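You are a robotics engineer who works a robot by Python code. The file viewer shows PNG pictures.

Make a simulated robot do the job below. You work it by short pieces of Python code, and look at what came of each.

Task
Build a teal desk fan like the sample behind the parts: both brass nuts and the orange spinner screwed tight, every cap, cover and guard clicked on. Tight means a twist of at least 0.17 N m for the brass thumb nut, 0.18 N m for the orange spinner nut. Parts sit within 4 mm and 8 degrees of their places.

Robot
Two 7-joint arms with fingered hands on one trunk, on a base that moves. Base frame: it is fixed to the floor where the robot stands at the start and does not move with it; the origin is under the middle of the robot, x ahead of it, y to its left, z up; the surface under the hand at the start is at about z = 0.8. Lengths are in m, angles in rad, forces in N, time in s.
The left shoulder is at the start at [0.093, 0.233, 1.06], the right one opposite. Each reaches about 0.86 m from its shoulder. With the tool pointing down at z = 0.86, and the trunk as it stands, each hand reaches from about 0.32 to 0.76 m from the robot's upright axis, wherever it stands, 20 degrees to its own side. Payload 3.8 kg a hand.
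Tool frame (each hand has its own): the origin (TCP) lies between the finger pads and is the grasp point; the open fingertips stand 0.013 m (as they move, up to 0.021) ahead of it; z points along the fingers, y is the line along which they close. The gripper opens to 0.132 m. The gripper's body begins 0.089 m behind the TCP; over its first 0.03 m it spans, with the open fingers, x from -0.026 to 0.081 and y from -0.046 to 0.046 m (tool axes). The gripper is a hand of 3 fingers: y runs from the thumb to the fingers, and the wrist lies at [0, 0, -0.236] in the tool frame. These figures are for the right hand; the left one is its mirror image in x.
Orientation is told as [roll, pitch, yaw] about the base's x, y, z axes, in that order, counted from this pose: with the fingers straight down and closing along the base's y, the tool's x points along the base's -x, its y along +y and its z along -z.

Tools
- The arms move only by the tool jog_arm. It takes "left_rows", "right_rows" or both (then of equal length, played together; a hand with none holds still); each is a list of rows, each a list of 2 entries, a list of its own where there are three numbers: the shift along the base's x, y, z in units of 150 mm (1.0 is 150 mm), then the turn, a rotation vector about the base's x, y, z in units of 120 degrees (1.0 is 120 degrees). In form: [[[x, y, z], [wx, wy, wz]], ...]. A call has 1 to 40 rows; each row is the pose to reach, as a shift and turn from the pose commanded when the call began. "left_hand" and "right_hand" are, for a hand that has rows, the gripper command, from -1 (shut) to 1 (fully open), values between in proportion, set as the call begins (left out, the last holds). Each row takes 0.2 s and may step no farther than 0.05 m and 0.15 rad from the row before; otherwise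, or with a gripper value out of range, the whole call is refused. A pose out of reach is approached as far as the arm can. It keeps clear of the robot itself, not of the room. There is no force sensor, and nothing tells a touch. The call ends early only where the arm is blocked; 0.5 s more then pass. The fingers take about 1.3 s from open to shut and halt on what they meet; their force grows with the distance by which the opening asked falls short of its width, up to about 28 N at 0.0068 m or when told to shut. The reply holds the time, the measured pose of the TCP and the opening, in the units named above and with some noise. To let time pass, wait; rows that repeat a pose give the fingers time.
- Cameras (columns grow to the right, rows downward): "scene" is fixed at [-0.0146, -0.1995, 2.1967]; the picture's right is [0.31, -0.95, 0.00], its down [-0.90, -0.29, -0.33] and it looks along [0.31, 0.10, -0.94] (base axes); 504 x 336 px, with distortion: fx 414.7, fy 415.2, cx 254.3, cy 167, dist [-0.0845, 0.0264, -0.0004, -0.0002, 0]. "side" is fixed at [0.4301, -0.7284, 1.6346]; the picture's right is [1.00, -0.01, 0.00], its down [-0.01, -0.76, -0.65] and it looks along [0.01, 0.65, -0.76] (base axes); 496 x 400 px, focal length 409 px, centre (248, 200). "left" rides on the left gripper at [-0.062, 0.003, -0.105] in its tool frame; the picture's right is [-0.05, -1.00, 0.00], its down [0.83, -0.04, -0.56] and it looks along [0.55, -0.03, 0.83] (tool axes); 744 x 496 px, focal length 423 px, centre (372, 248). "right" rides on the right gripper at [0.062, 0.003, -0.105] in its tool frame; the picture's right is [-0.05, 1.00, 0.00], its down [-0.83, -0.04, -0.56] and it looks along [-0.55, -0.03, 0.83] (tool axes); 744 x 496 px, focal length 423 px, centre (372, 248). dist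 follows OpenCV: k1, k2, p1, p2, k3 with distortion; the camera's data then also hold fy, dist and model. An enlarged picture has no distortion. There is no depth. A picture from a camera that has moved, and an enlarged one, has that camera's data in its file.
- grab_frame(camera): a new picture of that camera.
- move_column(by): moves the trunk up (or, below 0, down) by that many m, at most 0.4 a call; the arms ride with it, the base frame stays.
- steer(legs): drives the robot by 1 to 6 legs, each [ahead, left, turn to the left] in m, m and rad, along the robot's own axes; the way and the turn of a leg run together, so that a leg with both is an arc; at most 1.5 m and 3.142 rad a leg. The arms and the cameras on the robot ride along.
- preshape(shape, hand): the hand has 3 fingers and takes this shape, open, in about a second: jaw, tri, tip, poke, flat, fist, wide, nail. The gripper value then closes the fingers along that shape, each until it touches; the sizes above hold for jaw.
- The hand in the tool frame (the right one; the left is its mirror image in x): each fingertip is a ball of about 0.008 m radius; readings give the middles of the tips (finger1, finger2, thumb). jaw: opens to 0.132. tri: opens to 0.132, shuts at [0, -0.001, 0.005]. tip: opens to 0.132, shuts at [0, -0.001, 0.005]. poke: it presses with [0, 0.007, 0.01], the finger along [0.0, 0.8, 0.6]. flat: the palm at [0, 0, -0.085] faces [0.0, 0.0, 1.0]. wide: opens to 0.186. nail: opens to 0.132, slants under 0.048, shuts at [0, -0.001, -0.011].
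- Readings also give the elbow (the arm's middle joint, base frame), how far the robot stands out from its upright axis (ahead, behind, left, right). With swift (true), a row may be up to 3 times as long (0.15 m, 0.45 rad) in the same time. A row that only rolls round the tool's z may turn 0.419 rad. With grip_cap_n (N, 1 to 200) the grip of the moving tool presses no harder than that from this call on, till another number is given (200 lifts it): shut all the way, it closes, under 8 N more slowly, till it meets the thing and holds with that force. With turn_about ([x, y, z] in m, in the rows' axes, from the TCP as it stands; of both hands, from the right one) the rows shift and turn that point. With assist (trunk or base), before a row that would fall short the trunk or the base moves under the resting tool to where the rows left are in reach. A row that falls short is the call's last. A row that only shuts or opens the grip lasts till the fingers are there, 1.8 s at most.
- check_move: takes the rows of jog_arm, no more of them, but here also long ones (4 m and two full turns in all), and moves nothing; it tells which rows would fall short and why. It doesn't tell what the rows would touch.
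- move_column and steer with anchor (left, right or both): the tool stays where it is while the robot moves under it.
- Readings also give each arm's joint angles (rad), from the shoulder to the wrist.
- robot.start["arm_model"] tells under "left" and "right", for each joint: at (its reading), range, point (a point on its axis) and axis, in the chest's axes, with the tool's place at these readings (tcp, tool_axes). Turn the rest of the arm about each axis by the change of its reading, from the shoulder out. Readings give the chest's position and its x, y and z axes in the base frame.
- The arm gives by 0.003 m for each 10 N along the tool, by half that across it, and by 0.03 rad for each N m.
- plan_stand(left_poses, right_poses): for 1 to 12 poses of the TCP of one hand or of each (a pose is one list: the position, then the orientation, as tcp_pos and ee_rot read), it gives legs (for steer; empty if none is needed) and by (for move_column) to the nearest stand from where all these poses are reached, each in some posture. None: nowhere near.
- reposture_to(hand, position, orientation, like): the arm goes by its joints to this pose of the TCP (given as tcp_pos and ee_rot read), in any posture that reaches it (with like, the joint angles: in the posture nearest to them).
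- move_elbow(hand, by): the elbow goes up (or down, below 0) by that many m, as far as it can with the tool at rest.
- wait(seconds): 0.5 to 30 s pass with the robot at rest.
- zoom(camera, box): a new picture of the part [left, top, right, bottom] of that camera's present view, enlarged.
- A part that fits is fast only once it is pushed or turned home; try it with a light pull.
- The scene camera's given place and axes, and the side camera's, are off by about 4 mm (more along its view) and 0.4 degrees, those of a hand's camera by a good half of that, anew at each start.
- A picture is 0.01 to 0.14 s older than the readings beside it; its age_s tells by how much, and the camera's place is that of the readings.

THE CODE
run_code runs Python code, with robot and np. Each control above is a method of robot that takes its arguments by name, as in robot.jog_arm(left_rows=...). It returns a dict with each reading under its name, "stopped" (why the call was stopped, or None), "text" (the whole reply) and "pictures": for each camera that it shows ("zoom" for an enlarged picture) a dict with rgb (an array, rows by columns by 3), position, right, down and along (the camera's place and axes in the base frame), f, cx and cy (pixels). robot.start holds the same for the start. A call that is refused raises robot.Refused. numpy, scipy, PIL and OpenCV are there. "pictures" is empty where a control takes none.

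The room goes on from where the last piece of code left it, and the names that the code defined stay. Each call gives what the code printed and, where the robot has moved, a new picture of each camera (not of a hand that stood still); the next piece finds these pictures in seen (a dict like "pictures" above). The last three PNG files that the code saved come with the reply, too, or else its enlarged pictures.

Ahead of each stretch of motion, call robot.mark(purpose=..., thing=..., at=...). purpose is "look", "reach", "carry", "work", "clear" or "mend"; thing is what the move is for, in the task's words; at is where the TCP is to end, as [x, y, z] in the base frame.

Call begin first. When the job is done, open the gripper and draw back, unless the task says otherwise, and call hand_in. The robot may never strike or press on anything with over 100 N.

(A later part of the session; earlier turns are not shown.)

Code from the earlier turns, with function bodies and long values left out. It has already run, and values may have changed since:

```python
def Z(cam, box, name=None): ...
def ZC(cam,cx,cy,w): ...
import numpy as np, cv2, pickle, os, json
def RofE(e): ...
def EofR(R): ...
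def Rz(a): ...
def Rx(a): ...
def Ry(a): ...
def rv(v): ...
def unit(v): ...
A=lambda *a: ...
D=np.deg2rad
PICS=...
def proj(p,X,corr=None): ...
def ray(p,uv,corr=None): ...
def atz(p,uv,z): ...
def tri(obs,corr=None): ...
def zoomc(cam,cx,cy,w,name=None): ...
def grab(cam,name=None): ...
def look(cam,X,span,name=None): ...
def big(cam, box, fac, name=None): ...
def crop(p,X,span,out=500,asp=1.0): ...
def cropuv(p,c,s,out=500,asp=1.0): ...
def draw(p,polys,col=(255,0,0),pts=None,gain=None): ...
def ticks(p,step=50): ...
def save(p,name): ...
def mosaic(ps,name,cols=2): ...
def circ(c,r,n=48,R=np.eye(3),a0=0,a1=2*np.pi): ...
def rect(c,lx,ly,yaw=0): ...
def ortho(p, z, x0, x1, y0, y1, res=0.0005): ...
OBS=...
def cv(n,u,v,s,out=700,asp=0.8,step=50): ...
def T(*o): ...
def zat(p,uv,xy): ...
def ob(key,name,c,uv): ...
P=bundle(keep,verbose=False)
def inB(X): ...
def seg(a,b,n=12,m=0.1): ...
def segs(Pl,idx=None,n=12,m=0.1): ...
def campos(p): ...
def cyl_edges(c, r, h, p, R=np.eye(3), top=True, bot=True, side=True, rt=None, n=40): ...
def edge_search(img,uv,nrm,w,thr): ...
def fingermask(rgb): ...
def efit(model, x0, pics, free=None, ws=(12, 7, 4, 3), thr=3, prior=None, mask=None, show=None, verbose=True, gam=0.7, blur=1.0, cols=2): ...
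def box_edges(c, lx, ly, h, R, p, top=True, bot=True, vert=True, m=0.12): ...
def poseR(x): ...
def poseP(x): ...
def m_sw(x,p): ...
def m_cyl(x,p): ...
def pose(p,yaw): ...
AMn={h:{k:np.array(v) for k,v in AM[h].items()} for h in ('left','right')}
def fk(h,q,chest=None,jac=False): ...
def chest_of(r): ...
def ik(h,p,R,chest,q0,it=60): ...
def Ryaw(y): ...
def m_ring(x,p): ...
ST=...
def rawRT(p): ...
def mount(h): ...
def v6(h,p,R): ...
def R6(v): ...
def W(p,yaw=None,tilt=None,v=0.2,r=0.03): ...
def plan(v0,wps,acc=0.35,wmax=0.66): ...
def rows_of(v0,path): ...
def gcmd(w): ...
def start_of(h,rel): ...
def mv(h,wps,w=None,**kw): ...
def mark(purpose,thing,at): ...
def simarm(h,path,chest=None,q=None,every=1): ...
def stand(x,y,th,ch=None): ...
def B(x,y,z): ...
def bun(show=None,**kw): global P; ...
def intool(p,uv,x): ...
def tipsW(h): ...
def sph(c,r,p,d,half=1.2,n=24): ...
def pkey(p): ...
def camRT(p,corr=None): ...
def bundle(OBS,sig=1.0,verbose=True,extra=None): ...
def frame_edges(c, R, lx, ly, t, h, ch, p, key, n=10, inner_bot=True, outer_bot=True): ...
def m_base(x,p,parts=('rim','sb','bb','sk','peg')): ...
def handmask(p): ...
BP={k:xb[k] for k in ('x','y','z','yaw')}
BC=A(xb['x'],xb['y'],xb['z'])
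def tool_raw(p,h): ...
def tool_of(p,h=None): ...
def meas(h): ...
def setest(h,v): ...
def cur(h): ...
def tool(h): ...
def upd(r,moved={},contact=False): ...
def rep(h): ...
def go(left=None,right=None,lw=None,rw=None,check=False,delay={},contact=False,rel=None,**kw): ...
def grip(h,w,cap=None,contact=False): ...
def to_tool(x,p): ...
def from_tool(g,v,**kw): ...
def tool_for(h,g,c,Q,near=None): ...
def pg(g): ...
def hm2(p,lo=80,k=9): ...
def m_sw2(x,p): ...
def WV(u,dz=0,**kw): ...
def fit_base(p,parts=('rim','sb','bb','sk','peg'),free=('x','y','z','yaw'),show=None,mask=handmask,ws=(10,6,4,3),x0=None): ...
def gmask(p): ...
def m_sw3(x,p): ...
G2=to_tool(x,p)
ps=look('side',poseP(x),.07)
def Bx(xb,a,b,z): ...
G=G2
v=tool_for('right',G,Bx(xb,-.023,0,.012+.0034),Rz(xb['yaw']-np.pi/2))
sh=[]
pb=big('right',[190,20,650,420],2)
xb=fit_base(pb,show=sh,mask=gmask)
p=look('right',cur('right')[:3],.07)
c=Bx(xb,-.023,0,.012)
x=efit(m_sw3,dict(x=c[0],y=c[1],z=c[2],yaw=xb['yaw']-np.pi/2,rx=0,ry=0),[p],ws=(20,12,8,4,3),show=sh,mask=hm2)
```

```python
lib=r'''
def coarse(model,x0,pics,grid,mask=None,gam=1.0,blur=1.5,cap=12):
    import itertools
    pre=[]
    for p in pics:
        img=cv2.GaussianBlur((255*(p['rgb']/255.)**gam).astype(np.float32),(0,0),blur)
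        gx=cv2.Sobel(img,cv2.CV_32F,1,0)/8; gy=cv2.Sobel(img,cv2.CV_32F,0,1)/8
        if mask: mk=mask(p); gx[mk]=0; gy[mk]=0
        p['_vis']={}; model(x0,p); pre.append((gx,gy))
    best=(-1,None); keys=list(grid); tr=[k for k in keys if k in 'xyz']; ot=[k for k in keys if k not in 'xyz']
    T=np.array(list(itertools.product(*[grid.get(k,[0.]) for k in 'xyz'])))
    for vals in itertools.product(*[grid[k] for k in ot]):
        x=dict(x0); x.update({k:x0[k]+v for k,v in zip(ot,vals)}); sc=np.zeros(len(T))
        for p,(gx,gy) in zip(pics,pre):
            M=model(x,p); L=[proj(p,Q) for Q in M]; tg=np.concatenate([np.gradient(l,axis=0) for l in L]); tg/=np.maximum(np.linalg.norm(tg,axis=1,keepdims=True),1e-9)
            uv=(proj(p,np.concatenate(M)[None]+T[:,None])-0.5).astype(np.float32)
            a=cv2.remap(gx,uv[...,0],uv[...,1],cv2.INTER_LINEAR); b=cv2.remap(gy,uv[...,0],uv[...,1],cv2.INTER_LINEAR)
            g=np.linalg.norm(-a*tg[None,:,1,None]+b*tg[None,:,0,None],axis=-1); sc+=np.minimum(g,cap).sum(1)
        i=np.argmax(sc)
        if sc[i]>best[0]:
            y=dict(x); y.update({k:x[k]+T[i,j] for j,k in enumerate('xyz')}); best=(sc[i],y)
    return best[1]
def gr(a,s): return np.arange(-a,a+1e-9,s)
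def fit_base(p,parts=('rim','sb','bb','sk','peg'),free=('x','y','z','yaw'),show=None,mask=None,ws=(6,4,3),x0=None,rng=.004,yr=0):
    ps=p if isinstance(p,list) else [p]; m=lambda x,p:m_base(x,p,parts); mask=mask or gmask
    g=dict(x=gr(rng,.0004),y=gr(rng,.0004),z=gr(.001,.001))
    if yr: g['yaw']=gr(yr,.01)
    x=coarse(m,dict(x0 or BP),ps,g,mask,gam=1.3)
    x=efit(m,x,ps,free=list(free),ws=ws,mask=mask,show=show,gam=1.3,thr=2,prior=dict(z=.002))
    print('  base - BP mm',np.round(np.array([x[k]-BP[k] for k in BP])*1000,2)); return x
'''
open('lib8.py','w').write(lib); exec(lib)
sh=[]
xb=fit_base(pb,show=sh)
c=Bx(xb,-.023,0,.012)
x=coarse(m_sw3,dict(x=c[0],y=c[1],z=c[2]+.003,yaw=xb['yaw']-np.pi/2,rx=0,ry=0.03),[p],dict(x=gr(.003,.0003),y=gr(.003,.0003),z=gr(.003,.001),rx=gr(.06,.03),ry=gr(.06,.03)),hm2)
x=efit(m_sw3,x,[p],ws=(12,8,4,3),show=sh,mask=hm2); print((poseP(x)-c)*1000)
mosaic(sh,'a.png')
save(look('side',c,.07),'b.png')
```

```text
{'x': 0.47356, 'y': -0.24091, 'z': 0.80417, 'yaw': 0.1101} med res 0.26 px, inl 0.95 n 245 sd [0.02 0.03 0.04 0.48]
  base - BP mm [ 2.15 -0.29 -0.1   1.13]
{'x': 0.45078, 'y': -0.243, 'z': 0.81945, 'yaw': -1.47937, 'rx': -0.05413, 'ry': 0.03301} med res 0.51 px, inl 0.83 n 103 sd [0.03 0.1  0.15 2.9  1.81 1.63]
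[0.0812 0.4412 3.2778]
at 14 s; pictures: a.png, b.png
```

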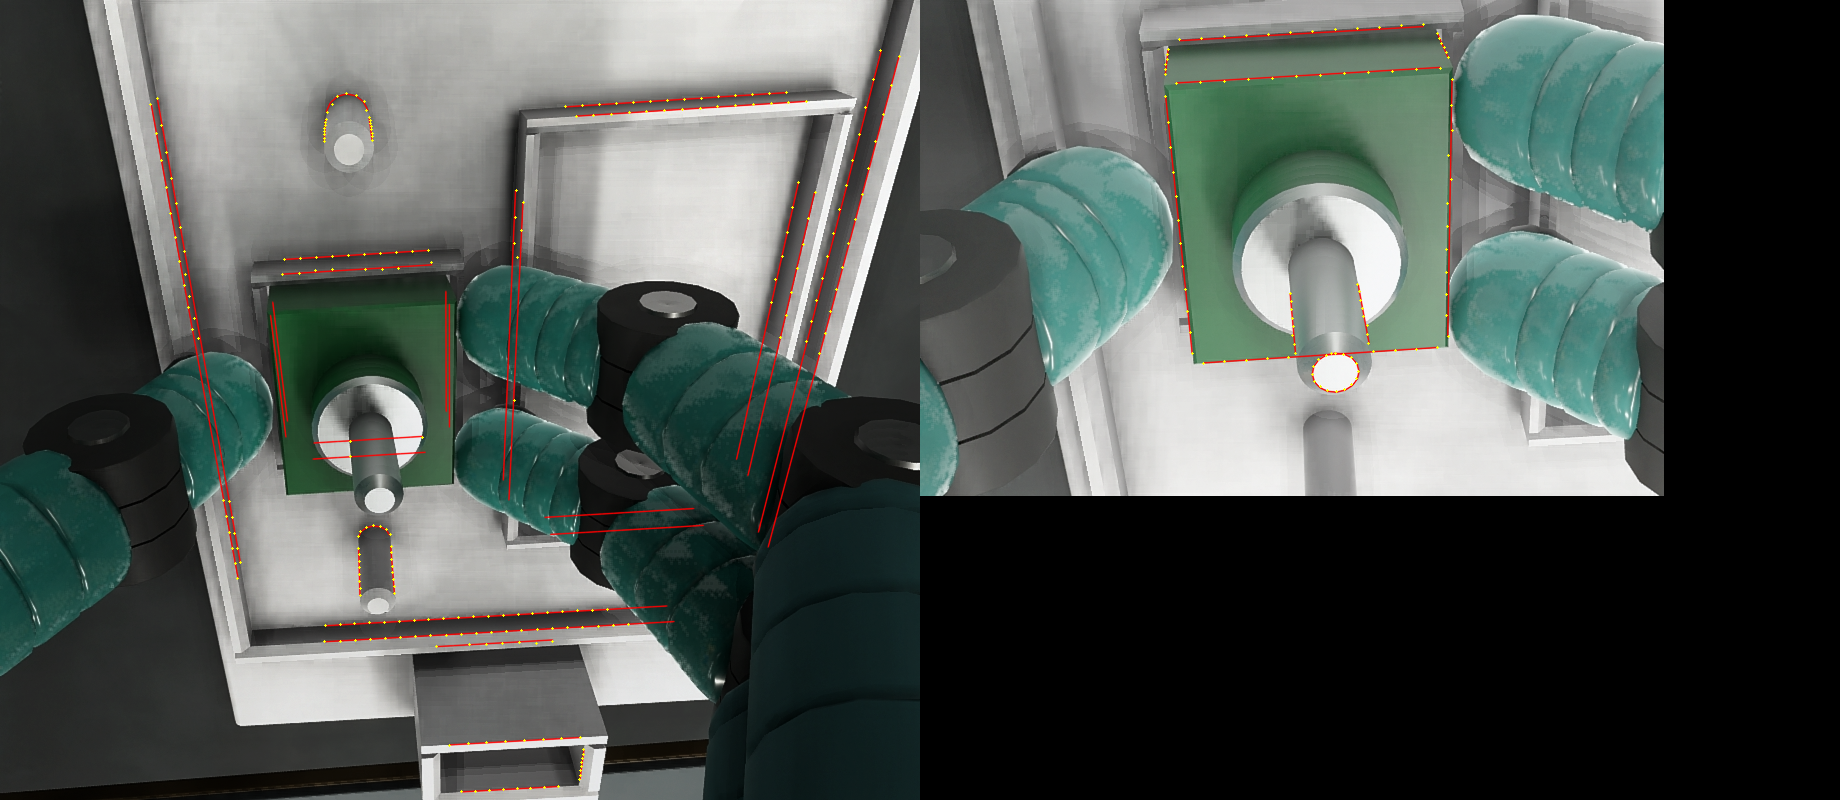

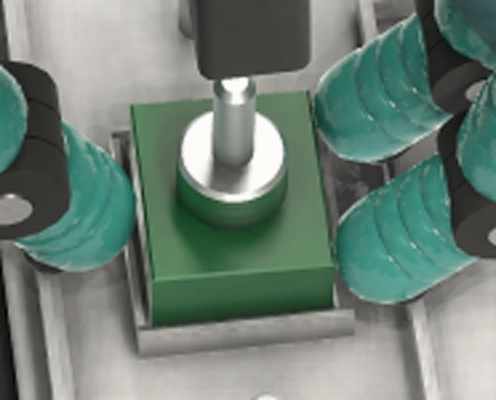

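```python
c0=cur('right'); v=c0.copy(); v[2]+=.013; v[4:]=0
mark('clear','green speed switch',v)
mv('right',[WV(v,v=.04)])
sh=[]
pb=big('right',[190,20,650,420],2); xb=fit_base(pb,show=sh)
c=Bx(xb,-.023,0,.012); p=look('right',c,.07)
x=coarse(m_sw3,dict(x=c[0],y=c[1],z=c[2]+.002,yaw=xb['yaw']-np.pi/2,rx=0,ry=0.0),[p],dict(x=gr(.002,.0003),y=gr(.002,.0003),z=gr(.003,.001),rx=gr(.06,.03),ry=gr(.06,.03)),hm2)
x=efit(m_sw3,x,[p],ws=(12,8,4,3),show=sh,mask=hm2); print((poseP(x)-c)*1000)
mosaic(sh,'a.png'); save(look('side',c,.07),'b.png')
```

```text
t 15.5 right p [ 0.4483 -0.2437  0.8353] yaw -83.82 tilt [0.04 0.03] | meas-cmd mm [-0.9  0.4 -0.3] deg [-0.05  0.16  0.11] | w 0.0309 tips [[0.011, 0.0235, 0.0052], [-0.0124, 0.0244, 0.0053], [0.0001, -0.0247, 0.0043]] q [-0.435, 2.459, 0.831, 1.976, 1.997, -1.066, 0.794]
{'x': 0.47379, 'y': -0.24279, 'z': 0.80276, 'yaw': 0.11339} med res 0.56 px, inl 0.84 n 231 sd [0.03 0.04 0.07 0.88]
  base - BP mm [ 2.38 -2.16 -1.51  4.42]
{'x': 0.45104, 'y': -0.24417, 'z': 0.81661, 'yaw': -1.47028, 'rx': -0.01463, 'ry': -0.00099} med res 0.39 px, inl 0.77 n 101 sd [0.02 0.07 0.18 2.02 3.06 1.42]
[0.0979 1.2177 1.8486]
at 15 s; pictures: scene, right, side, a.png, b.png
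```

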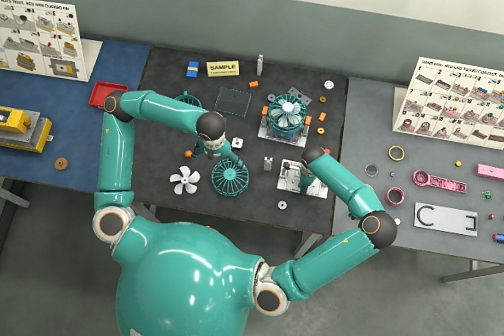

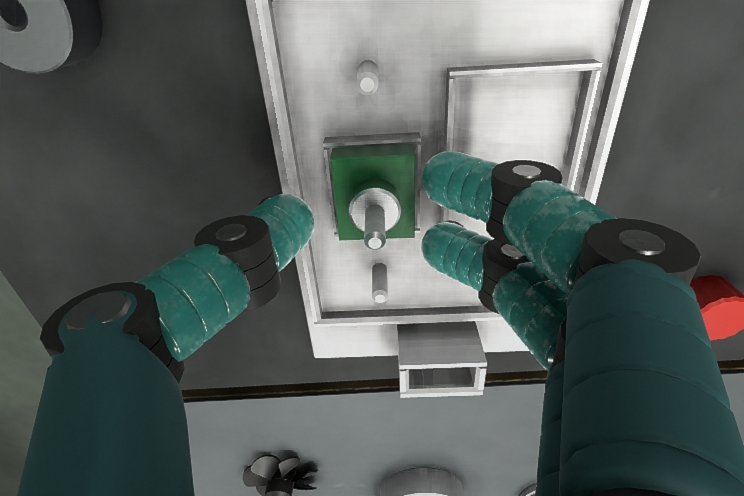

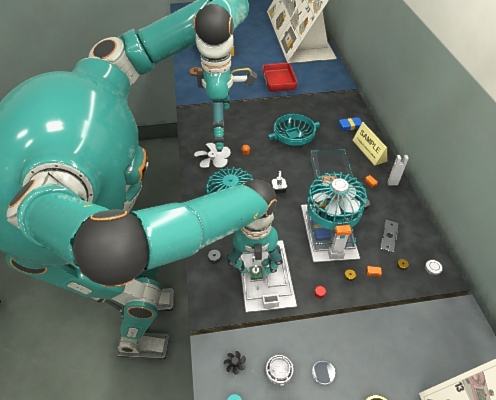

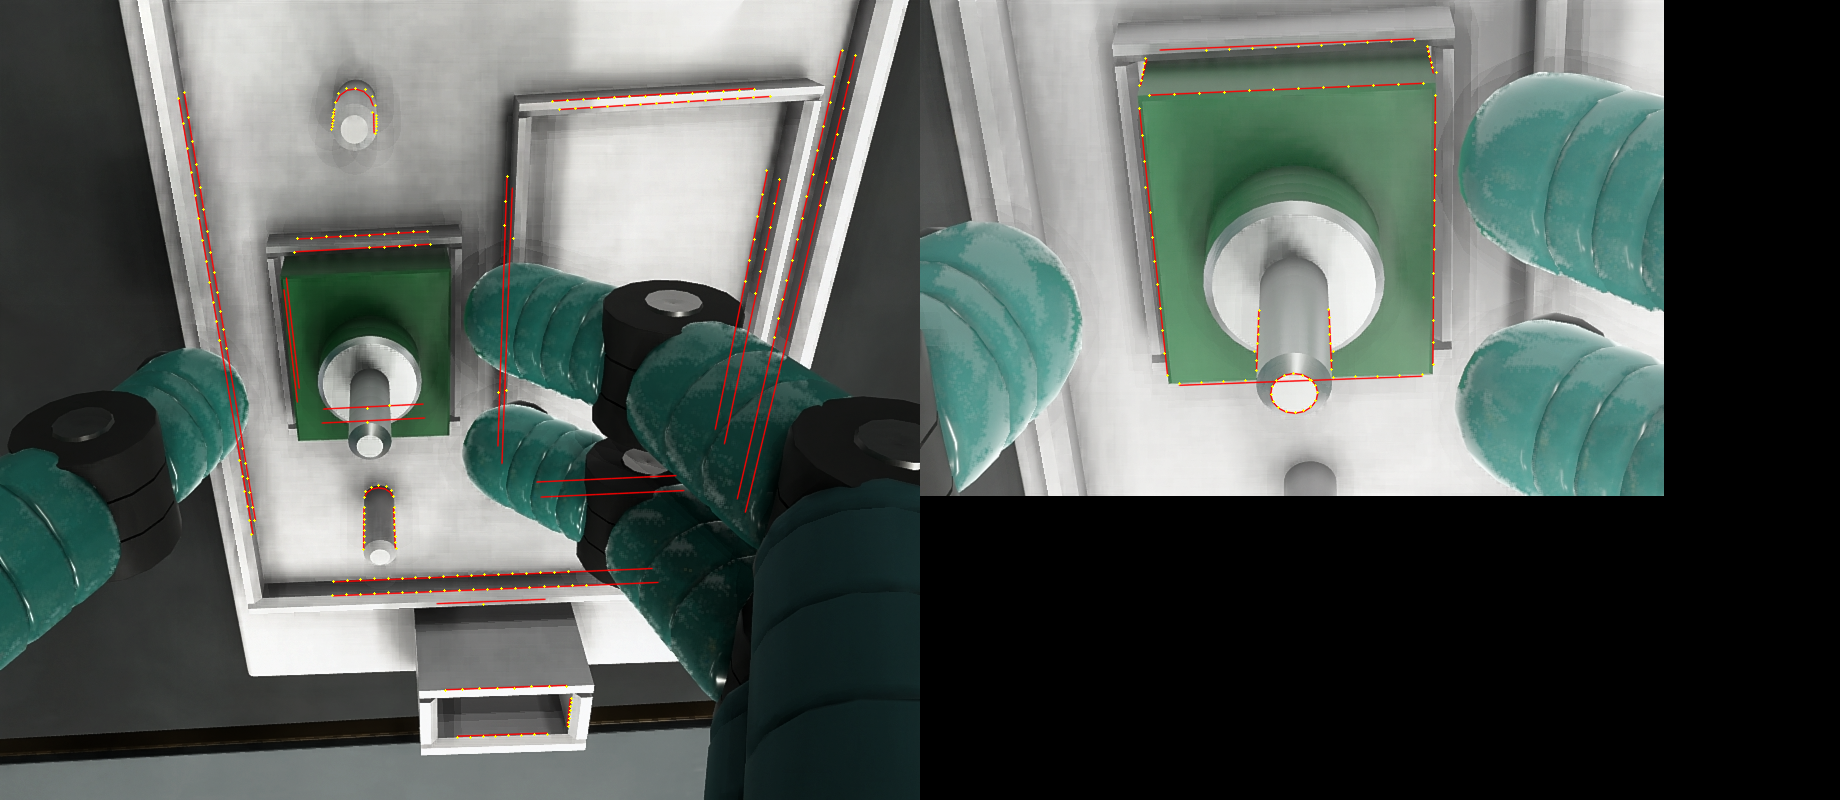

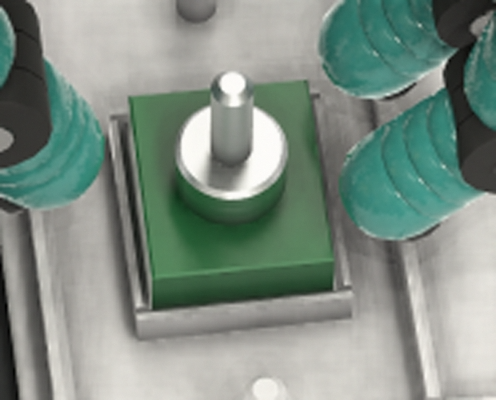

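```python
lib=r'''
def fit_base(p,parts=('rim','sb','bb','sk','peg'),free=('x','y','z','yaw'),show=None,mask=None,ws=(4,3,3),x0=None,rng=.004,yr=0):
    ps=p if isinstance(p,list) else [p]; m=lambda x,p:m_base(x,p,parts); mask=mask or gmask
    g=dict(x=gr(rng,.0002),y=gr(rng,.0002),z=gr(.0004,.0004))
    if yr: g['yaw']=gr(yr,.008)
    x=coarse(m,dict(x0 or BP),ps,g,mask,gam=1.3,cap=8)
    x=efit(m,x,ps,free=list(free),ws=ws,mask=mask,show=show,gam=1.3,thr=2,prior=dict(z=.001))
    print('  base - BP mm',np.round(np.array([x[k]-BP[k] for k in BP])*1000,2)); return x
def addbase(name,p,xb,ep=''):
    PICS[name]=p
    for i,(a,b,z) in enumerate([(-.05,-.06,.006),(.05,-.06,.006),(.05,.06,.006),(-.05,.06,.006),(0,-.076,.024),(0,.076,.024),(0,0,0)]):
        OBS.setdefault('vb%s_%d'%(ep,i),{})[name]=tuple(proj(p,poseP(xb)+poseR(xb)@A(a,b,z)))
'''
open('lib8.py','a').write(lib); exec(lib)
sh=[]
xb=fit_base(pb,show=sh); print((poseP(x)-Bx(xb,-.023,0,.012))*1000)
addbase('right4',pb,xb)
for n in ['right0','right1','right2','side0','scene0']:
    q=crop(n,BC,.22,900,.8); xq=fit_base(q,rng=.001,show=sh,mask=handmask,free=('x','y','z','yaw') if n[0]=='r' else ('x','y','yaw')); addbase(n+'b',q,xq)
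mosaic([cropuv(s,(s['rgb'].shape[1]/2,s['rgb'].shape[0]/2),.66,600,.85) for s in sh],'a.png',3)
def xtra(c,X): return np.array([(c['right'][0]+.12*c['right'][4]-.0005)/.0002])
bun(extra=xtra)
for n in ['right0b','right1b','right2b','right4','side0b']:
    xq=fit_base(PICS[n],rng=.002,mask=gmask if n=='right4' else handmask)
```

```text
{'x': 0.47384, 'y': -0.24134, 'z': 0.80415, 'yaw': 0.11011} med res 0.23 px, inl 0.97 n 241 sd [0.02 0.03 0.05 0.51]
  base - BP mm [ 2.43 -0.71 -0.12  1.14]
[ 0.0568 -0.3048  0.4605]
{'x': 0.47177, 'y': -0.2404, 'z': 0.80364, 'yaw': 0.11021} med res 0.12 px, inl 0.94 n 378 sd [0.1  0.06 0.14 0.61]
  base - BP mm [ 0.36  0.23 -0.63  1.25]
{'x': 0.47139, 'y': -0.24058, 'z': 0.80435, 'yaw': 0.11013} med res 0.08 px, inl 0.95 n 359 sd [0.07 0.08 0.09 0.62]
  base - BP mm [-0.02  0.05  0.08  1.17]
{'x': 0.47157, 'y': -0.24064, 'z': 0.80407, 'yaw': 0.10973} med res 0.16 px, inl 0.96 n 140 sd [0.14 0.04 0.12 0.97]
  base - BP mm [ 0.16 -0.02 -0.21  0.76]
{'x': 0.47147, 'y': -0.24066, 'z': 0.80427, 'yaw': 0.10829} med res 0.24 px, inl 0.92 n 369 sd [0.03 0.02 0.59]
  base - BP mm [ 0.06 -0.04  0.   -0.68]
{'x': 0.47179, 'y': -0.24067, 'z': 0.80387, 'yaw': 0.11066} med res 0.30 px, inl 0.94 n 355 sd [0.02 0.04 0.49]
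  base - BP mm [ 0.38 -0.04 -0.4   1.7 ]
DP [('l', [-0.1, -0.0, -0.0, -0.1, -0.5, -0.5]), ('r', [-0.1, -0.4, -0.0, -0.4, -0.8, -0.7]), ('r', [0.9, 0.7, 0.2, -0.0, 0.7, 0.7]), ('r', [0.4, -0.4, -0.5, 0.4, 0.5, 0.4]), ('r', [-0.2, -0.1, 0.3, -0.3, -0.0, -0.3])]
{'side': [-0.7, -1.1, 0.3, -3.3, -3.2, 1.7], 'scene': [3.8, -0.9, -0.1, 3.6, 5.9, -7.2], 'left': [-1.6, -0.0, -2.1, -0.8, -3.7, -3.3], 'right': [1.1, -1.2, 0.5, -2.8, -4.1, 0.4]}
{'x': 0.47202, 'y': -0.24133, 'z': 0.80443, 'yaw': 0.10988} med res 0.10 px, inl 0.94 n 379 sd [0.1  0.06 0.14 0.59]
  base - BP mm [ 0.61 -0.7   0.15  0.91]
{'x': 0.47191, 'y': -0.24143, 'z': 0.80464, 'yaw': 0.10965} med res 0.08 px, inl 0.94 n 359 sd [0.07 0.08 0.09 0.62]
  base - BP mm [ 0.5  -0.8   0.36  0.69]
{'x': 0.47192, 'y': -0.24136, 'z': 0.8045, 'yaw': 0.10993} med res 0.17 px, inl 0.96 n 140 sd [0.14 0.04 0.12 0.97]
  base - BP mm [ 0.51 -0.73  0.23  0.97]
{'x': 0.47209, 'y': -0.24127, 'z': 0.80449, 'yaw': 0.10945} med res 0.26 px, inl 0.98 n 241 sd [0.02 0.03 0.05 0.51]
  base - BP mm [ 0.68 -0.65  0.22  0.48]
{'x': 0.47209, 'y': -0.2418, 'z': 0.80522, 'yaw': 0.10876} med res 0.22 px, inl 0.91 n 370 sd [0.04 0.19 0.31 0.58]
  base - BP mm [ 0.68 -1.17  0.95 -0.21]
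at 15 s; pictures: a.png
```

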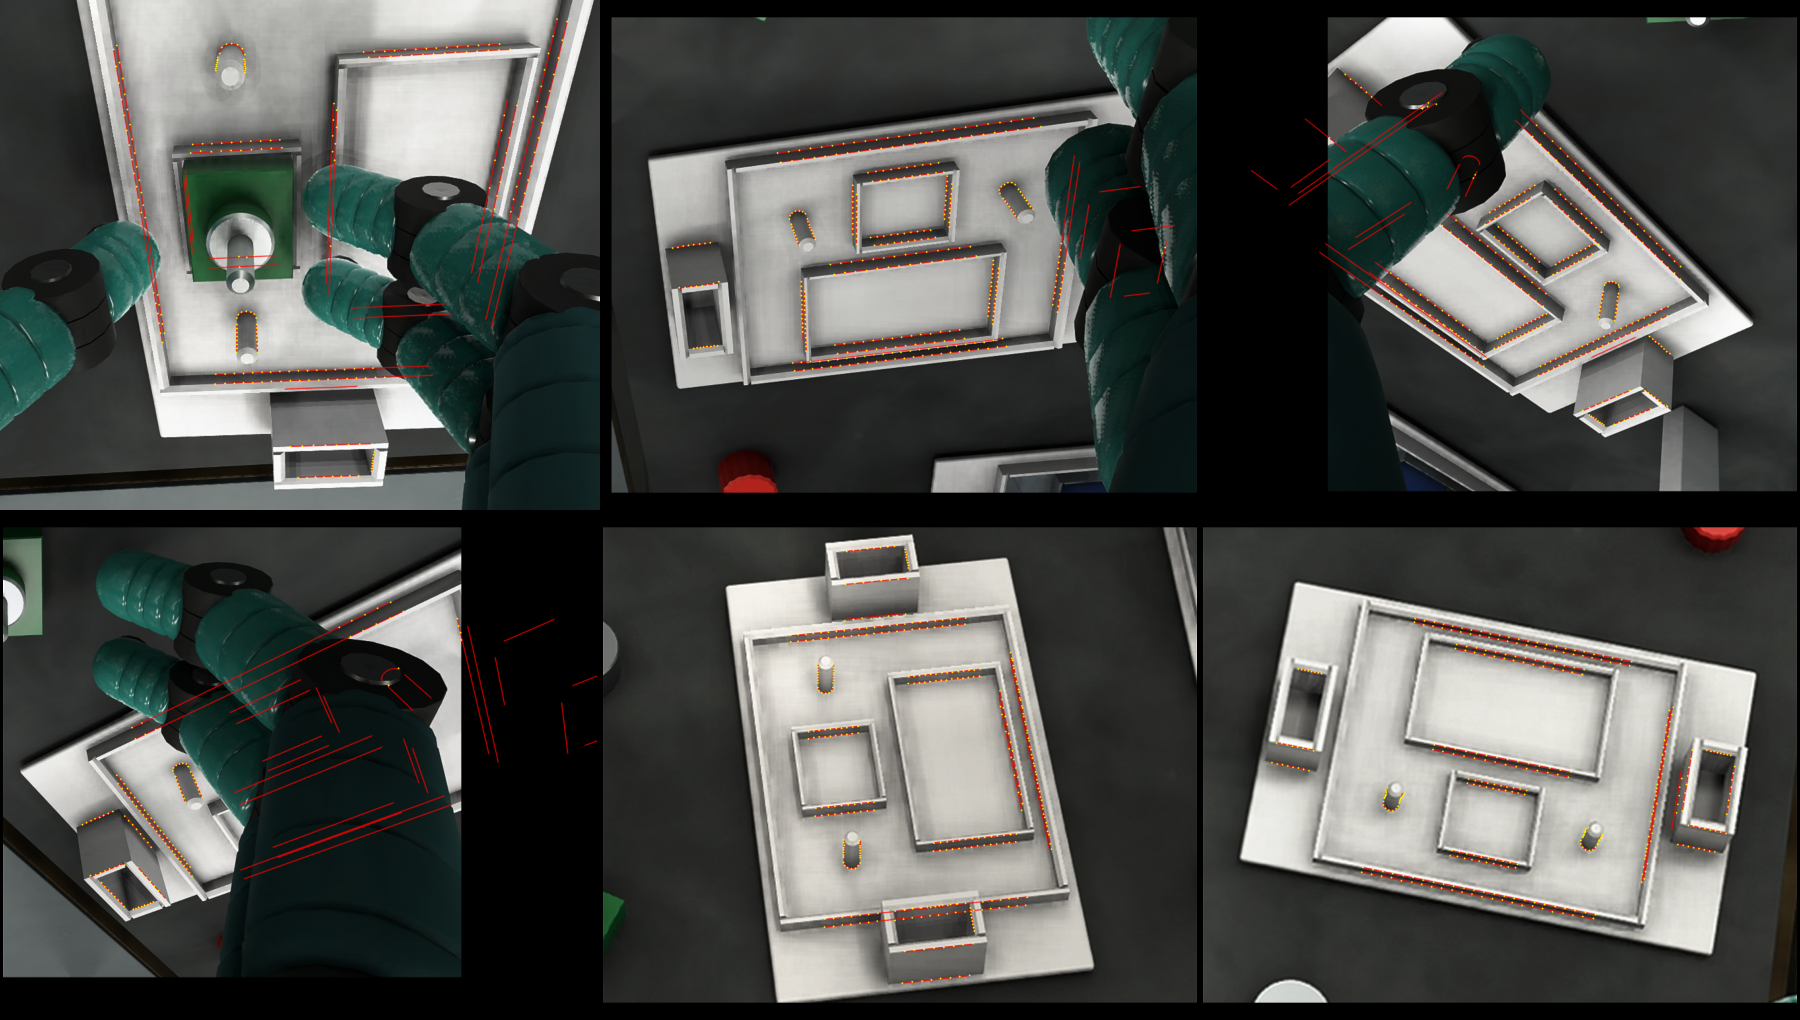

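```python
BP.update(x=.4720,y=-.2413,z=.8045,yaw=.1098); BC=A(.4720,-.2413,.8045); BYAW=.1098
def m_wt(x,p):
    R=poseR(x); c=poseP(x); g=lambda k,d: x.get(k,d)
    o=cyl_edges(c-R[:,2]*.0007,g('r',.015),.0146,p,R,top=False)+[circ(c,g('rt',.0143),48,R),circ(c,g('rh',.0043),24,R)]
    return o
sh=[]; X=P['w1']
xw=efit(m_wt,dict(x=X[0],y=X[1],z=X[2],r=.015,rt=.0143,rh=.0043),[crop(n,X,.05,400) for n in ['right1','left0','side0']],show=sh,ws=(6,4,3)); mosaic(sh,'a.png',3)
def gpos(c,yaw,off=0.,dz=0.,dx=0.): return np.asarray(c)+Ryaw(yaw)@A(-dx,-off,0)+A(0,0,dz)
yw=BYAW-np.pi/2; g=gpos(poseP(xw),yw,.0018,.0012); print(g)
mark('reach','grey weight',g); c=cur('right')
mv('right',[W(c[:3]+A(0,0,.035),yw,(0,0),r=.02),W(g+A(0,0,.05),r=.03),W(g,v=.07)],0.048)
grip('right',0,cap=15)
p=look('right',poseP(xw),.07); save(p,'b.png')
```

```text
{'x': 0.35214, 'y': -0.19601, 'z': 0.81578, 'r': 0.01499, 'rt': 0.01444, 'rh': 0.00443} med res 0.37 px, inl 0.97 n 301 sd [0.01 0.02 0.02 0.02 0.02 0.02]
[ 0.3504 -0.1962  0.817 ]
t 17.7 right p [ 0.3503 -0.196   0.8167] yaw -83.73 tilt [0.04 0.04] | meas-cmd mm [-0.1  0.5 -0.5] deg [-0.05  0.09  0.08] | w 0.0481 tips [[0.0123, 0.0324, 0.0052], [-0.012, 0.0321, 0.0046], [-0.0002, -0.034, 0.0042]] q [-0.454, 2.449, 0.92, 2.34, 1.812, -1.014, 1.218]
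t 19.5 right p [ 0.3503 -0.196   0.8167] yaw -83.73 tilt [0.04 0.04] | meas-cmd mm [-0.1  0.2 -0.4] deg [-0.09  0.06  0.03] | w 0.0228 tips [[0.0124, 0.018, 0.0052], [-0.0119, 0.0188, 0.0046], [0.0001, -0.0196, 0.0036]] q [-0.454, 2.449, 0.918, 2.34, 1.81, -1.014, 1.218]
at 20 s; pictures: scene, right, side, a.png, b.png
```

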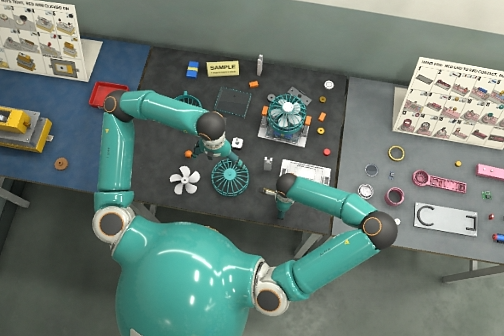

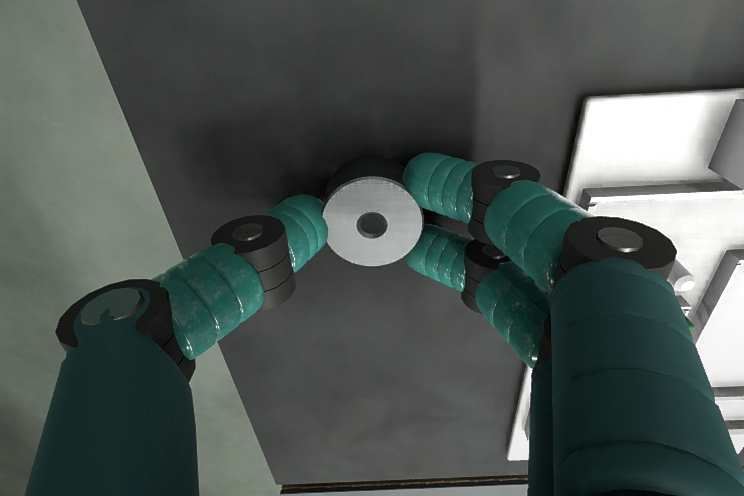

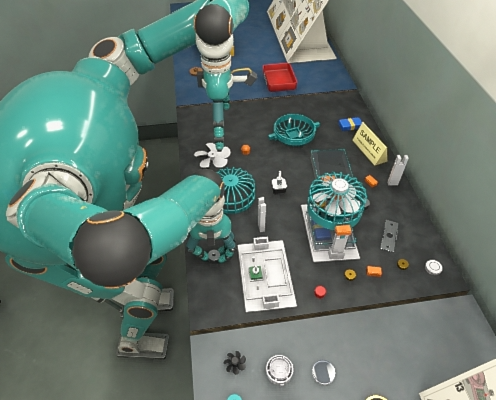

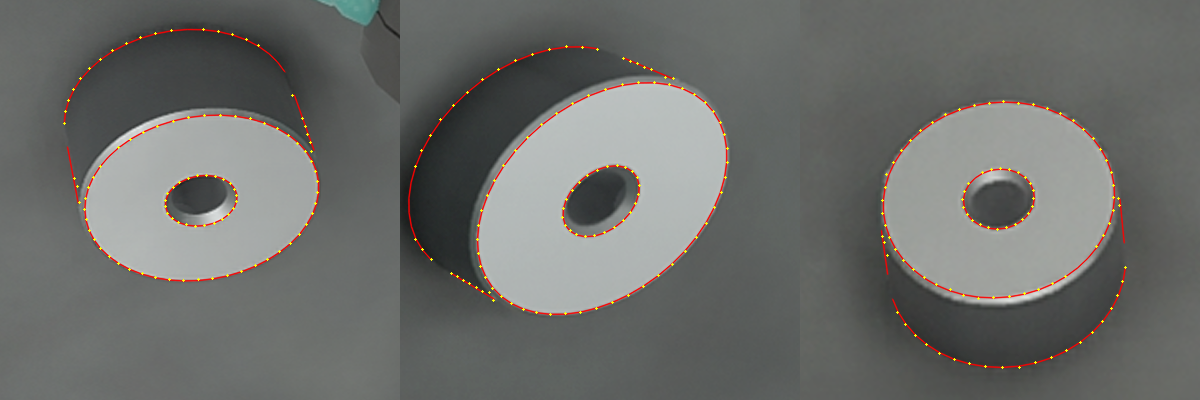

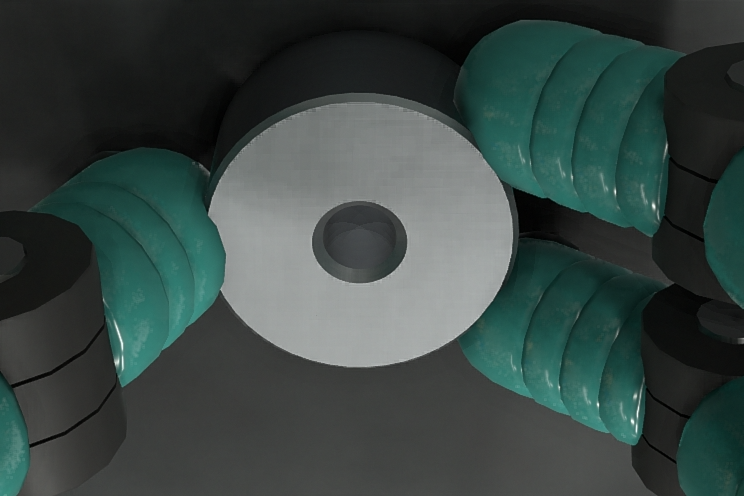

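```python
WT=dict(r=.015,rt=.01444,rh=.00443)
def fit_in(model,x0,p,mask=hm2,show=None,free=('x','y','z','rx','ry'),rng=.003,ws=(10,6,4,3),zr=.002,**kw):
    ps=p if isinstance(p,list) else [p]
    x=coarse(model,x0,ps,dict(x=gr(rng,.0002),y=gr(rng,.0002),z=gr(zr,.001)),mask,gam=kw.get('gam',.7))
    return efit(model,x,ps,free=list(free),ws=ws,show=show,mask=mask,**kw)
x=fit_in(m_wt,dict(xw,rx=0,ry=0,yaw=0,**WT),p); G=to_tool(x,p); pg(G)
v=np.r_[B(-.023,-.037,.8445)-Ryaw(yw)@G[0],yw,0,0]
mark('carry','grey weight',v); c=cur('right')
mv('right',[W(c[:3]+A(0,0,.055),v=.12),WV(v,.025,r=.02),WV(v,v=.06)])
sh=[]
pb=big('right',[190,20,650,420],2); xb=fit_base(pb,show=sh,parts=('rim','bb','sk','peg'))
p=look('right',cur('right')[:3],.06); x=fit_in(m_wt,from_tool(G,cur('right'),**WT),p,show=sh); G=to_tool(x,p); pg(G)
mosaic(sh,'a.png'); print('bottom - peg',(poseP(x)-poseR(x)[:,2]*.016-Bx(xb,-.023,-.037,.018))*1000)
ps=look('side',poseP(x),.08); save(draw(ps,m_wt(x,ps)+m_base(xb,ps)),'b.png')
```

```text
{'x': 0.35097, 'y': -0.19575, 'z': 0.81545, 'r': 0.015, 'rt': 0.01444, 'rh': 0.00443, 'rx': -0.00464, 'ry': 0.00233, 'yaw': 0.0} med res 0.27 px, inl 1.00 n 74 sd [0.03 0.07 0.14 3.06 4.34]
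in hand mm [0.16 0.68 1.29] axis tilt deg [0.29 0.13] x-axis [-0.1092  0.994   0.0016]
t 21.8 right p [ 0.452  -0.2812  0.845 ] yaw -83.71 tilt [0.06 0.07] | meas-cmd mm [-1.  -0.7 -1.5] deg [-0.    0.11  0.13] | w 0.0225 tips [[0.0124, 0.018, 0.0052], [-0.0119, 0.0188, 0.0046], [0.0, -0.0198, 0.0034]] q [-0.48, 2.339, 0.895, 1.946, 1.955, -1.166, 0.71]
{'x': 0.47224, 'y': -0.24116, 'z': 0.80418, 'yaw': 0.11145} med res 0.31 px, inl 0.90 n 124 sd [0.03 0.06 0.08 1.36]
  base - BP mm [ 0.24  0.14 -0.32  1.65]
{'x': 0.45279, 'y': -0.28072, 'z': 0.84386, 'yaw': 0.00039, 'rx': -0.01383, 'ry': 0.01402, 'r': 0.015, 'rt': 0.01444, 'rh': 0.00443} med res 0.43 px, inl 0.97 n 73 sd [0.02 0.09 0.18 3.9  4.37]
in hand mm [0.39 0.83 1.11] axis tilt deg [0.77 0.82] x-axis [-0.1093  0.9939  0.0128]
bottom - peg [-0.9282 -0.4537  5.6864]
at 22 s; pictures: scene, right, side, a.png, b.png
```

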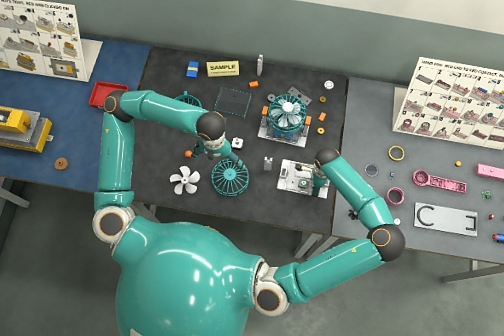

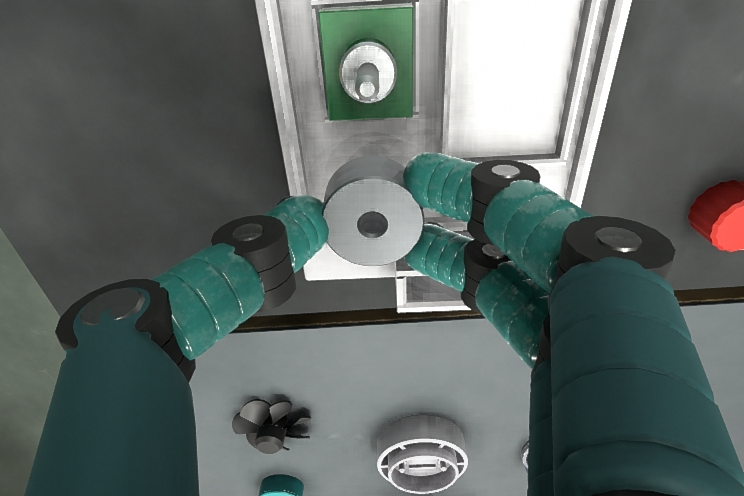

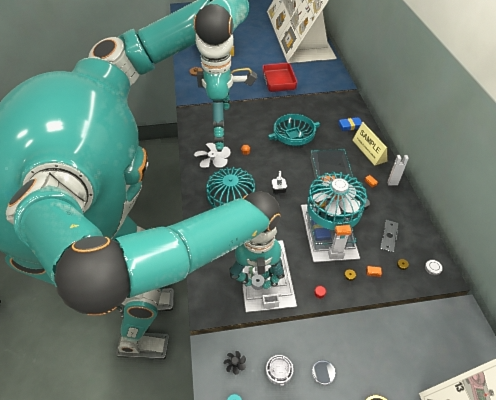

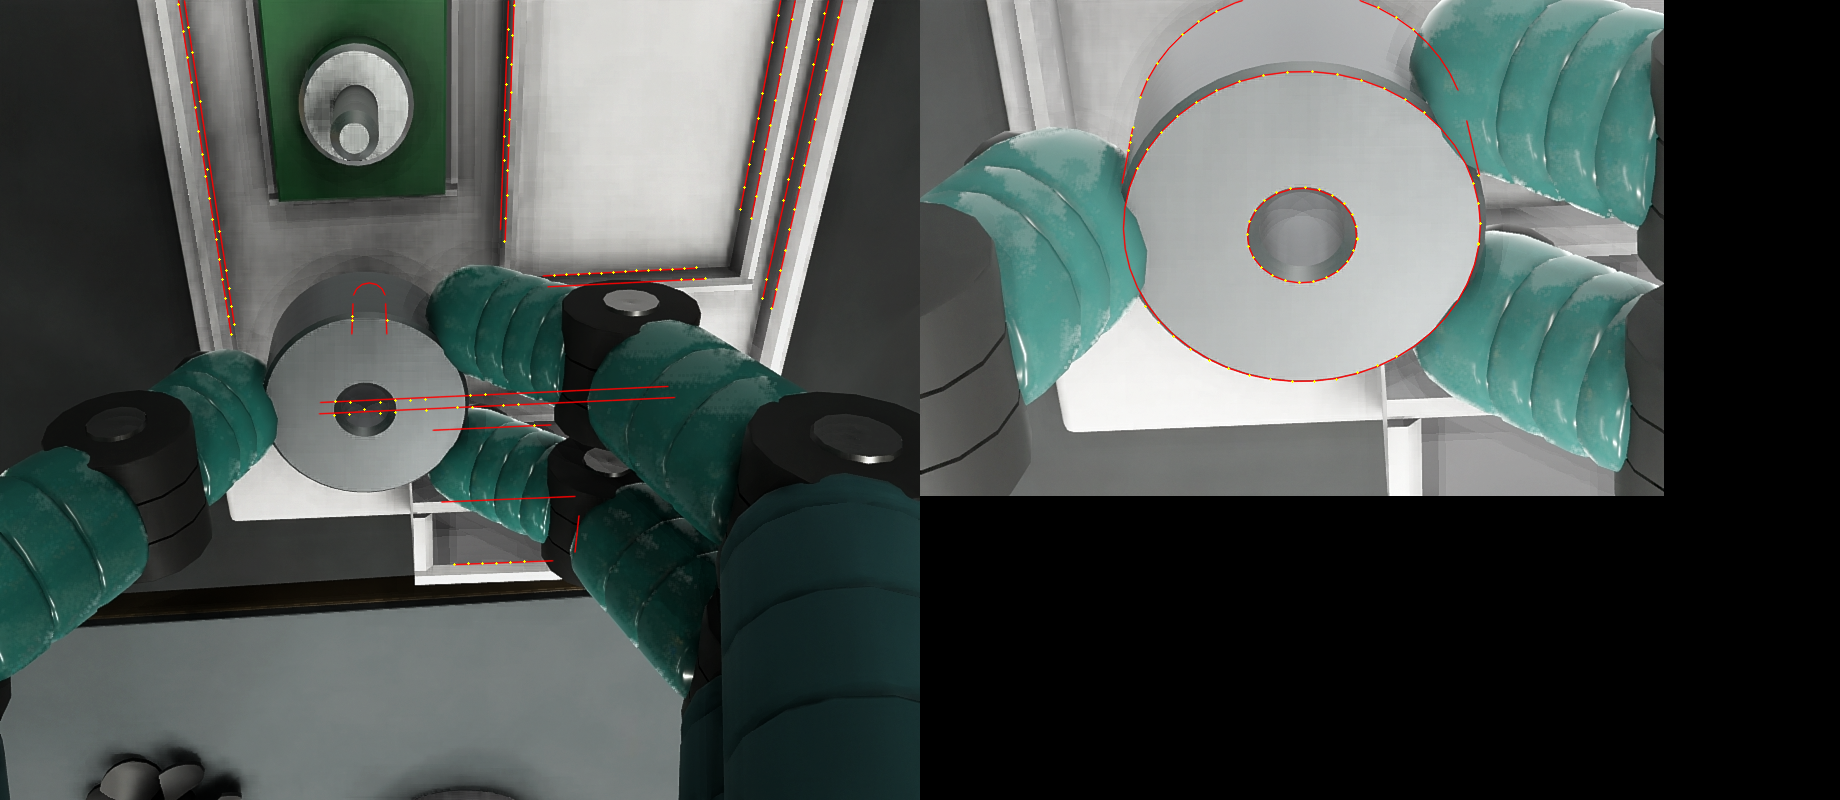

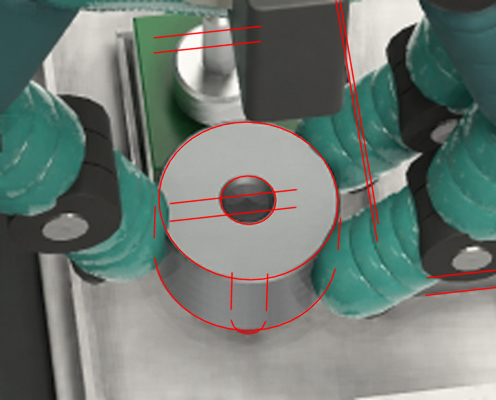

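```python
def level_for(h,G,c,yaw=None):
    # tool pose that puts the held round part's centre at c with its axis upright, keeping the tool's yaw
    u=cur(h); 
    if yaw is not None: u[3]=yaw
    x=from_tool(G,u); return tool_for(h,G,c,Rz(x['yaw']),near=u[3])
v=level_for('right',G,Bx(xb,-.023,-.037,.016+.0018)); print(v)
mark('carry','grey weight',v)
mv('right',[WV(v,.0185,v=.02,r=.001),WV(v,v=.03)])
p=look('right',cur('right')[:3],.06); x=fit_in(m_wt,from_tool(G,cur('right'),**WT),p); pg(to_tool(x,p)); save(p,'a.png')
```

```text
[ 0.4527 -0.281   0.8231 -1.461   0.0149 -0.0128]
t 23.1 right p [ 0.4527 -0.2811  0.8233] yaw -83.70 tilt [ 0.7  -0.72] | meas-cmd mm [-0.  -0.5  0.9] deg [ 0.03 -0.6   0.06] | w 0.0224 tips [[0.0124, 0.018, 0.0052], [-0.0119, 0.0188, 0.0046], [0.0005, -0.0197, 0.004]] q [-0.518, 2.353, 0.873, 1.958, 1.915, -1.093, 0.73]
{'x': 0.45341, 'y': -0.28066, 'z': 0.82212, 'yaw': 0.00053, 'rx': 7e-05, 'ry': -0.00035, 'r': 0.015, 'rt': 0.01444, 'rh': 0.00443} med res 0.39 px, inl 0.92 n 73 sd [0.03 0.07 0.14 2.89 3.48]
in hand mm [0.35 0.75 1.18] axis tilt deg [0.61 0.77] x-axis [-0.1093  0.9939  0.0122]
at 23 s; pictures: scene, right, side, a.png
```

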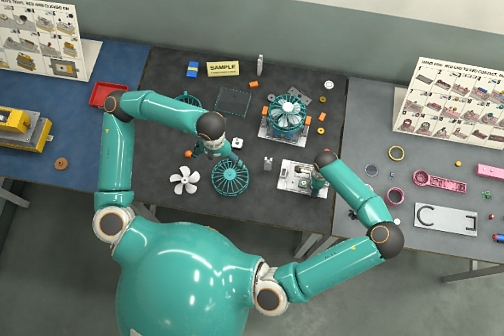

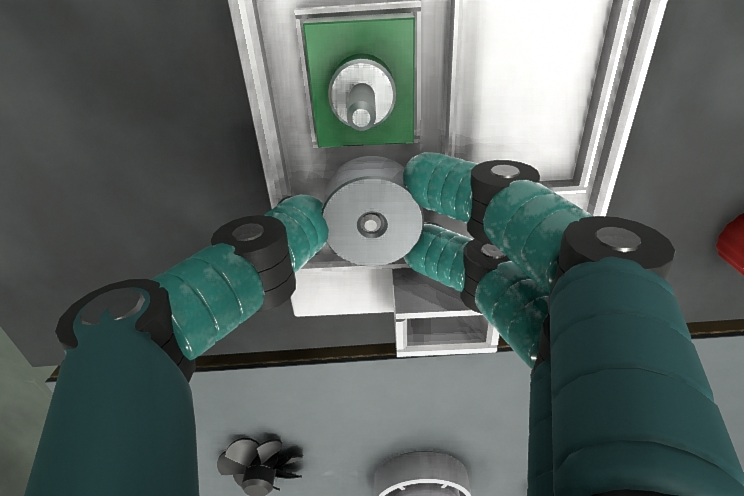

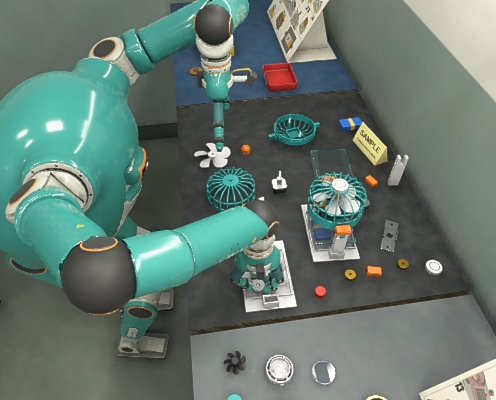

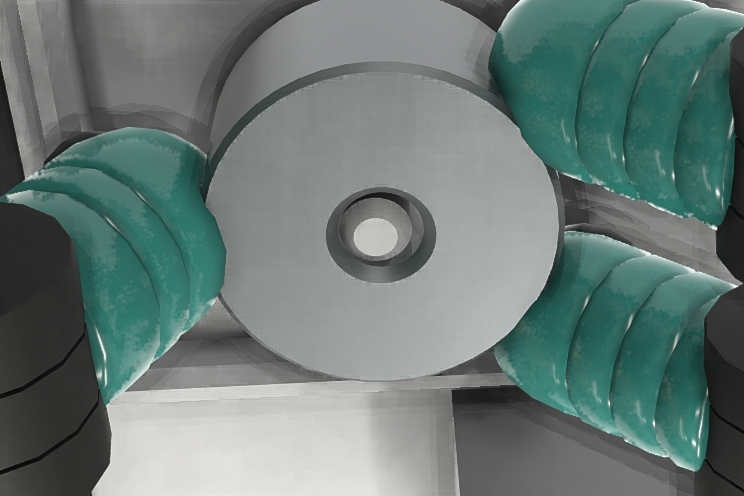

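```python
mark('clear','grey weight',cur('right'))
grip('right',0.029)
def reach(h,pts,st,dz=0,ch=None):
    cp,cR=stand(*st,ch=ch); cp=cp+A(0,0,dz); q0=np.array(ST['r'][h+'_joint angles']); lo,hi=AMn[h]['range'].T; out=[]
    for n,p in pts.items():
        yaw=p[3] if len(p)>3 else 0; q=q0.copy()
        q,ep,er,el=ik(h,A(*p[:3]),Ryaw(D(yaw)),(cp,cR),q,70)
        mg=np.minimum(q-lo,hi-q); mg[3]=min(hi[3]-q[3],q[3]-.3)
        out.append('%s:%s'%(n,('%.2f(j%d)'%(mg.min(),mg.argmin()+1)) if ep<.001 and er<.005 else 'X%.0f/%.0f'%(ep*1000,np.degrees(er))))
    return ' '.join(out)
Lp=dict(w2=(.736,-.038,.817),bat=(.758,.287,.817),cov=(.67,.09,.825),post2=(.835,.04,.875),cap1=(.775,.045,.812),rear=(.579,.248,.83),mot=(.518,.022,.82),blade=(.332,.154,.812),spin=(.428,.176,.815),fg=(.389,.004,.82),wlo=(.49,-.24,.82),whi=(.472,-.241,1.0),br=(.784,-.136,.81))
Rp=dict(knob=(.592,-.291,.813),n2=(.793,-.222,.813),br=(.784,-.135,.812),badge=(.865,-.229,.812),cap2=(.723,-.24,.812),post1=(.466,-.108,.875),mot=(.518,.022,.82),blade=(.332,.154,.812),spin=(.428,.176,.815),fg=(.389,.004,.82),wlo=(.45,-.243,.84),wmid=(.44,-.245,.92),whi=(.472,-.241,1.0))
for st in [(.1,-.04,0),(.11,0,0),(.12,-.05,-.2),(.1,0,.25),(.1,.03,-.2)]:
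    print(st); print(' L',reach('left',Lp,st)); print(' R',reach('right',Rp,st))
```

```text
t 24.3 right p [ 0.4527 -0.2811  0.8233] yaw -83.70 tilt [ 0.7  -0.72] | meas-cmd mm [0.7 0.4 0.7] deg [0.02 0.01 0.09] | w 0.0274 tips [[0.0116, 0.0208, 0.0052], [-0.0129, 0.0207, 0.006], [-0.0006, -0.0236, 0.0044]] q [-0.52, 2.349, 0.874, 1.955, 1.922, -1.091, 0.719]
(0.1, -0.04, 0)
 L w2:0.51(j6) bat:0.51(j6) cov:0.56(j6) post2:X35/1 cap1:0.43(j4) rear:0.53(j4) mot:0.44(j4) blade:X61/9 spin:X3/0 fg:0.08(j4) wlo:0.54(j2) whi:0.36(j6) br:X50/2
 R knob:0.09(j2) n2:X119/15 br:X188/26 badge:X165/20 cap2:X86/12 post1:X50/10 mot:X172/27 blade:X301/51 spin:X284/41 fg:X160/29 wlo:0.17(j4) wmid:0.20(j4) whi:0.23(j2)
(0.11, 0, 0)
 L w2:0.46(j4) bat:0.52(j6) cov:0.57(j6) post2:X36/1 cap1:0.41(j4) rear:0.48(j4) mot:0.49(j4) blade:X58/9 spin:X6/1 fg:0.17(j4) wlo:0.41(j2) whi:0.34(j6) br:X57/2
 R knob:0.18(j2) n2:X117/16 br:X146/19 badge:X176/27 cap2:X51/7 post1:X13/3 mot:X142/23 blade:X263/46 spin:X255/39 fg:X122/23 wlo:0.13(j4) wmid:0.16(j4) whi:0.35(j2)
(0.12, -0.05, -0.2)
 L w2:0.56(j6) bat:0.55(j6) cov:0.56(j6) post2:0.43(j6) cap1:0.55(j6) rear:0.31(j4) mot:0.16(j4) blade:X89/11 spin:X25/4 fg:X25/4 wlo:0.62(j6) whi:0.40(j6) br:0.39(j4)
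 R knob:X53/8 n2:X242/34 br:X286/39 badge:X233/33 cap2:X173/24 post1:X108/19 mot:X240/37 blade:X350/59 spin:X329/46 fg:X217/39 wlo:X4/1 wmid:0.04(j2) whi:X2/0
(0.1, 0, 0.25)
 L w2:X43/1 bat:X2/0 cov:0.54(j6) post2:X92/5 cap1:X48/2 rear:0.56(j6) mot:0.61(j6) blade:X15/2 spin:0.20(j4) fg:0.39(j4) wlo:0.03(j2) whi:0.04(j2) br:X118/4
 R knob:0.50(j4) n2:X7/1 br:X36/5 badge:X48/7 cap2:0.15(j2) post1:0.12(j4) mot:X62/11 blade:X205/36 spin:X182/28 fg:X57/11 wlo:X5/1 wmid:0.01(j4) whi:0.14(j6)
(0.1, 0.03, -0.2)
 L w2:0.53(j6) bat:0.54(j6) cov:0.56(j6) post2:X9/0 cap1:0.53(j6) rear:0.34(j4) mot:0.39(j4) blade:X72/11 spin:X25/4 fg:0.11(j4) wlo:0.57(j2) whi:0.35(j6) br:X38/1
 R knob:X21/3 n2:X199/26 br:X256/36 badge:X256/32 cap2:X127/17 post1:X57/12 mot:X186/30 blade:X278/48 spin:X279/42 fg:X149/27 wlo:0.14(j2) wmid:0.21(j2) whi:0.14(j2)
at 24 s; pictures: scene, right, side
```

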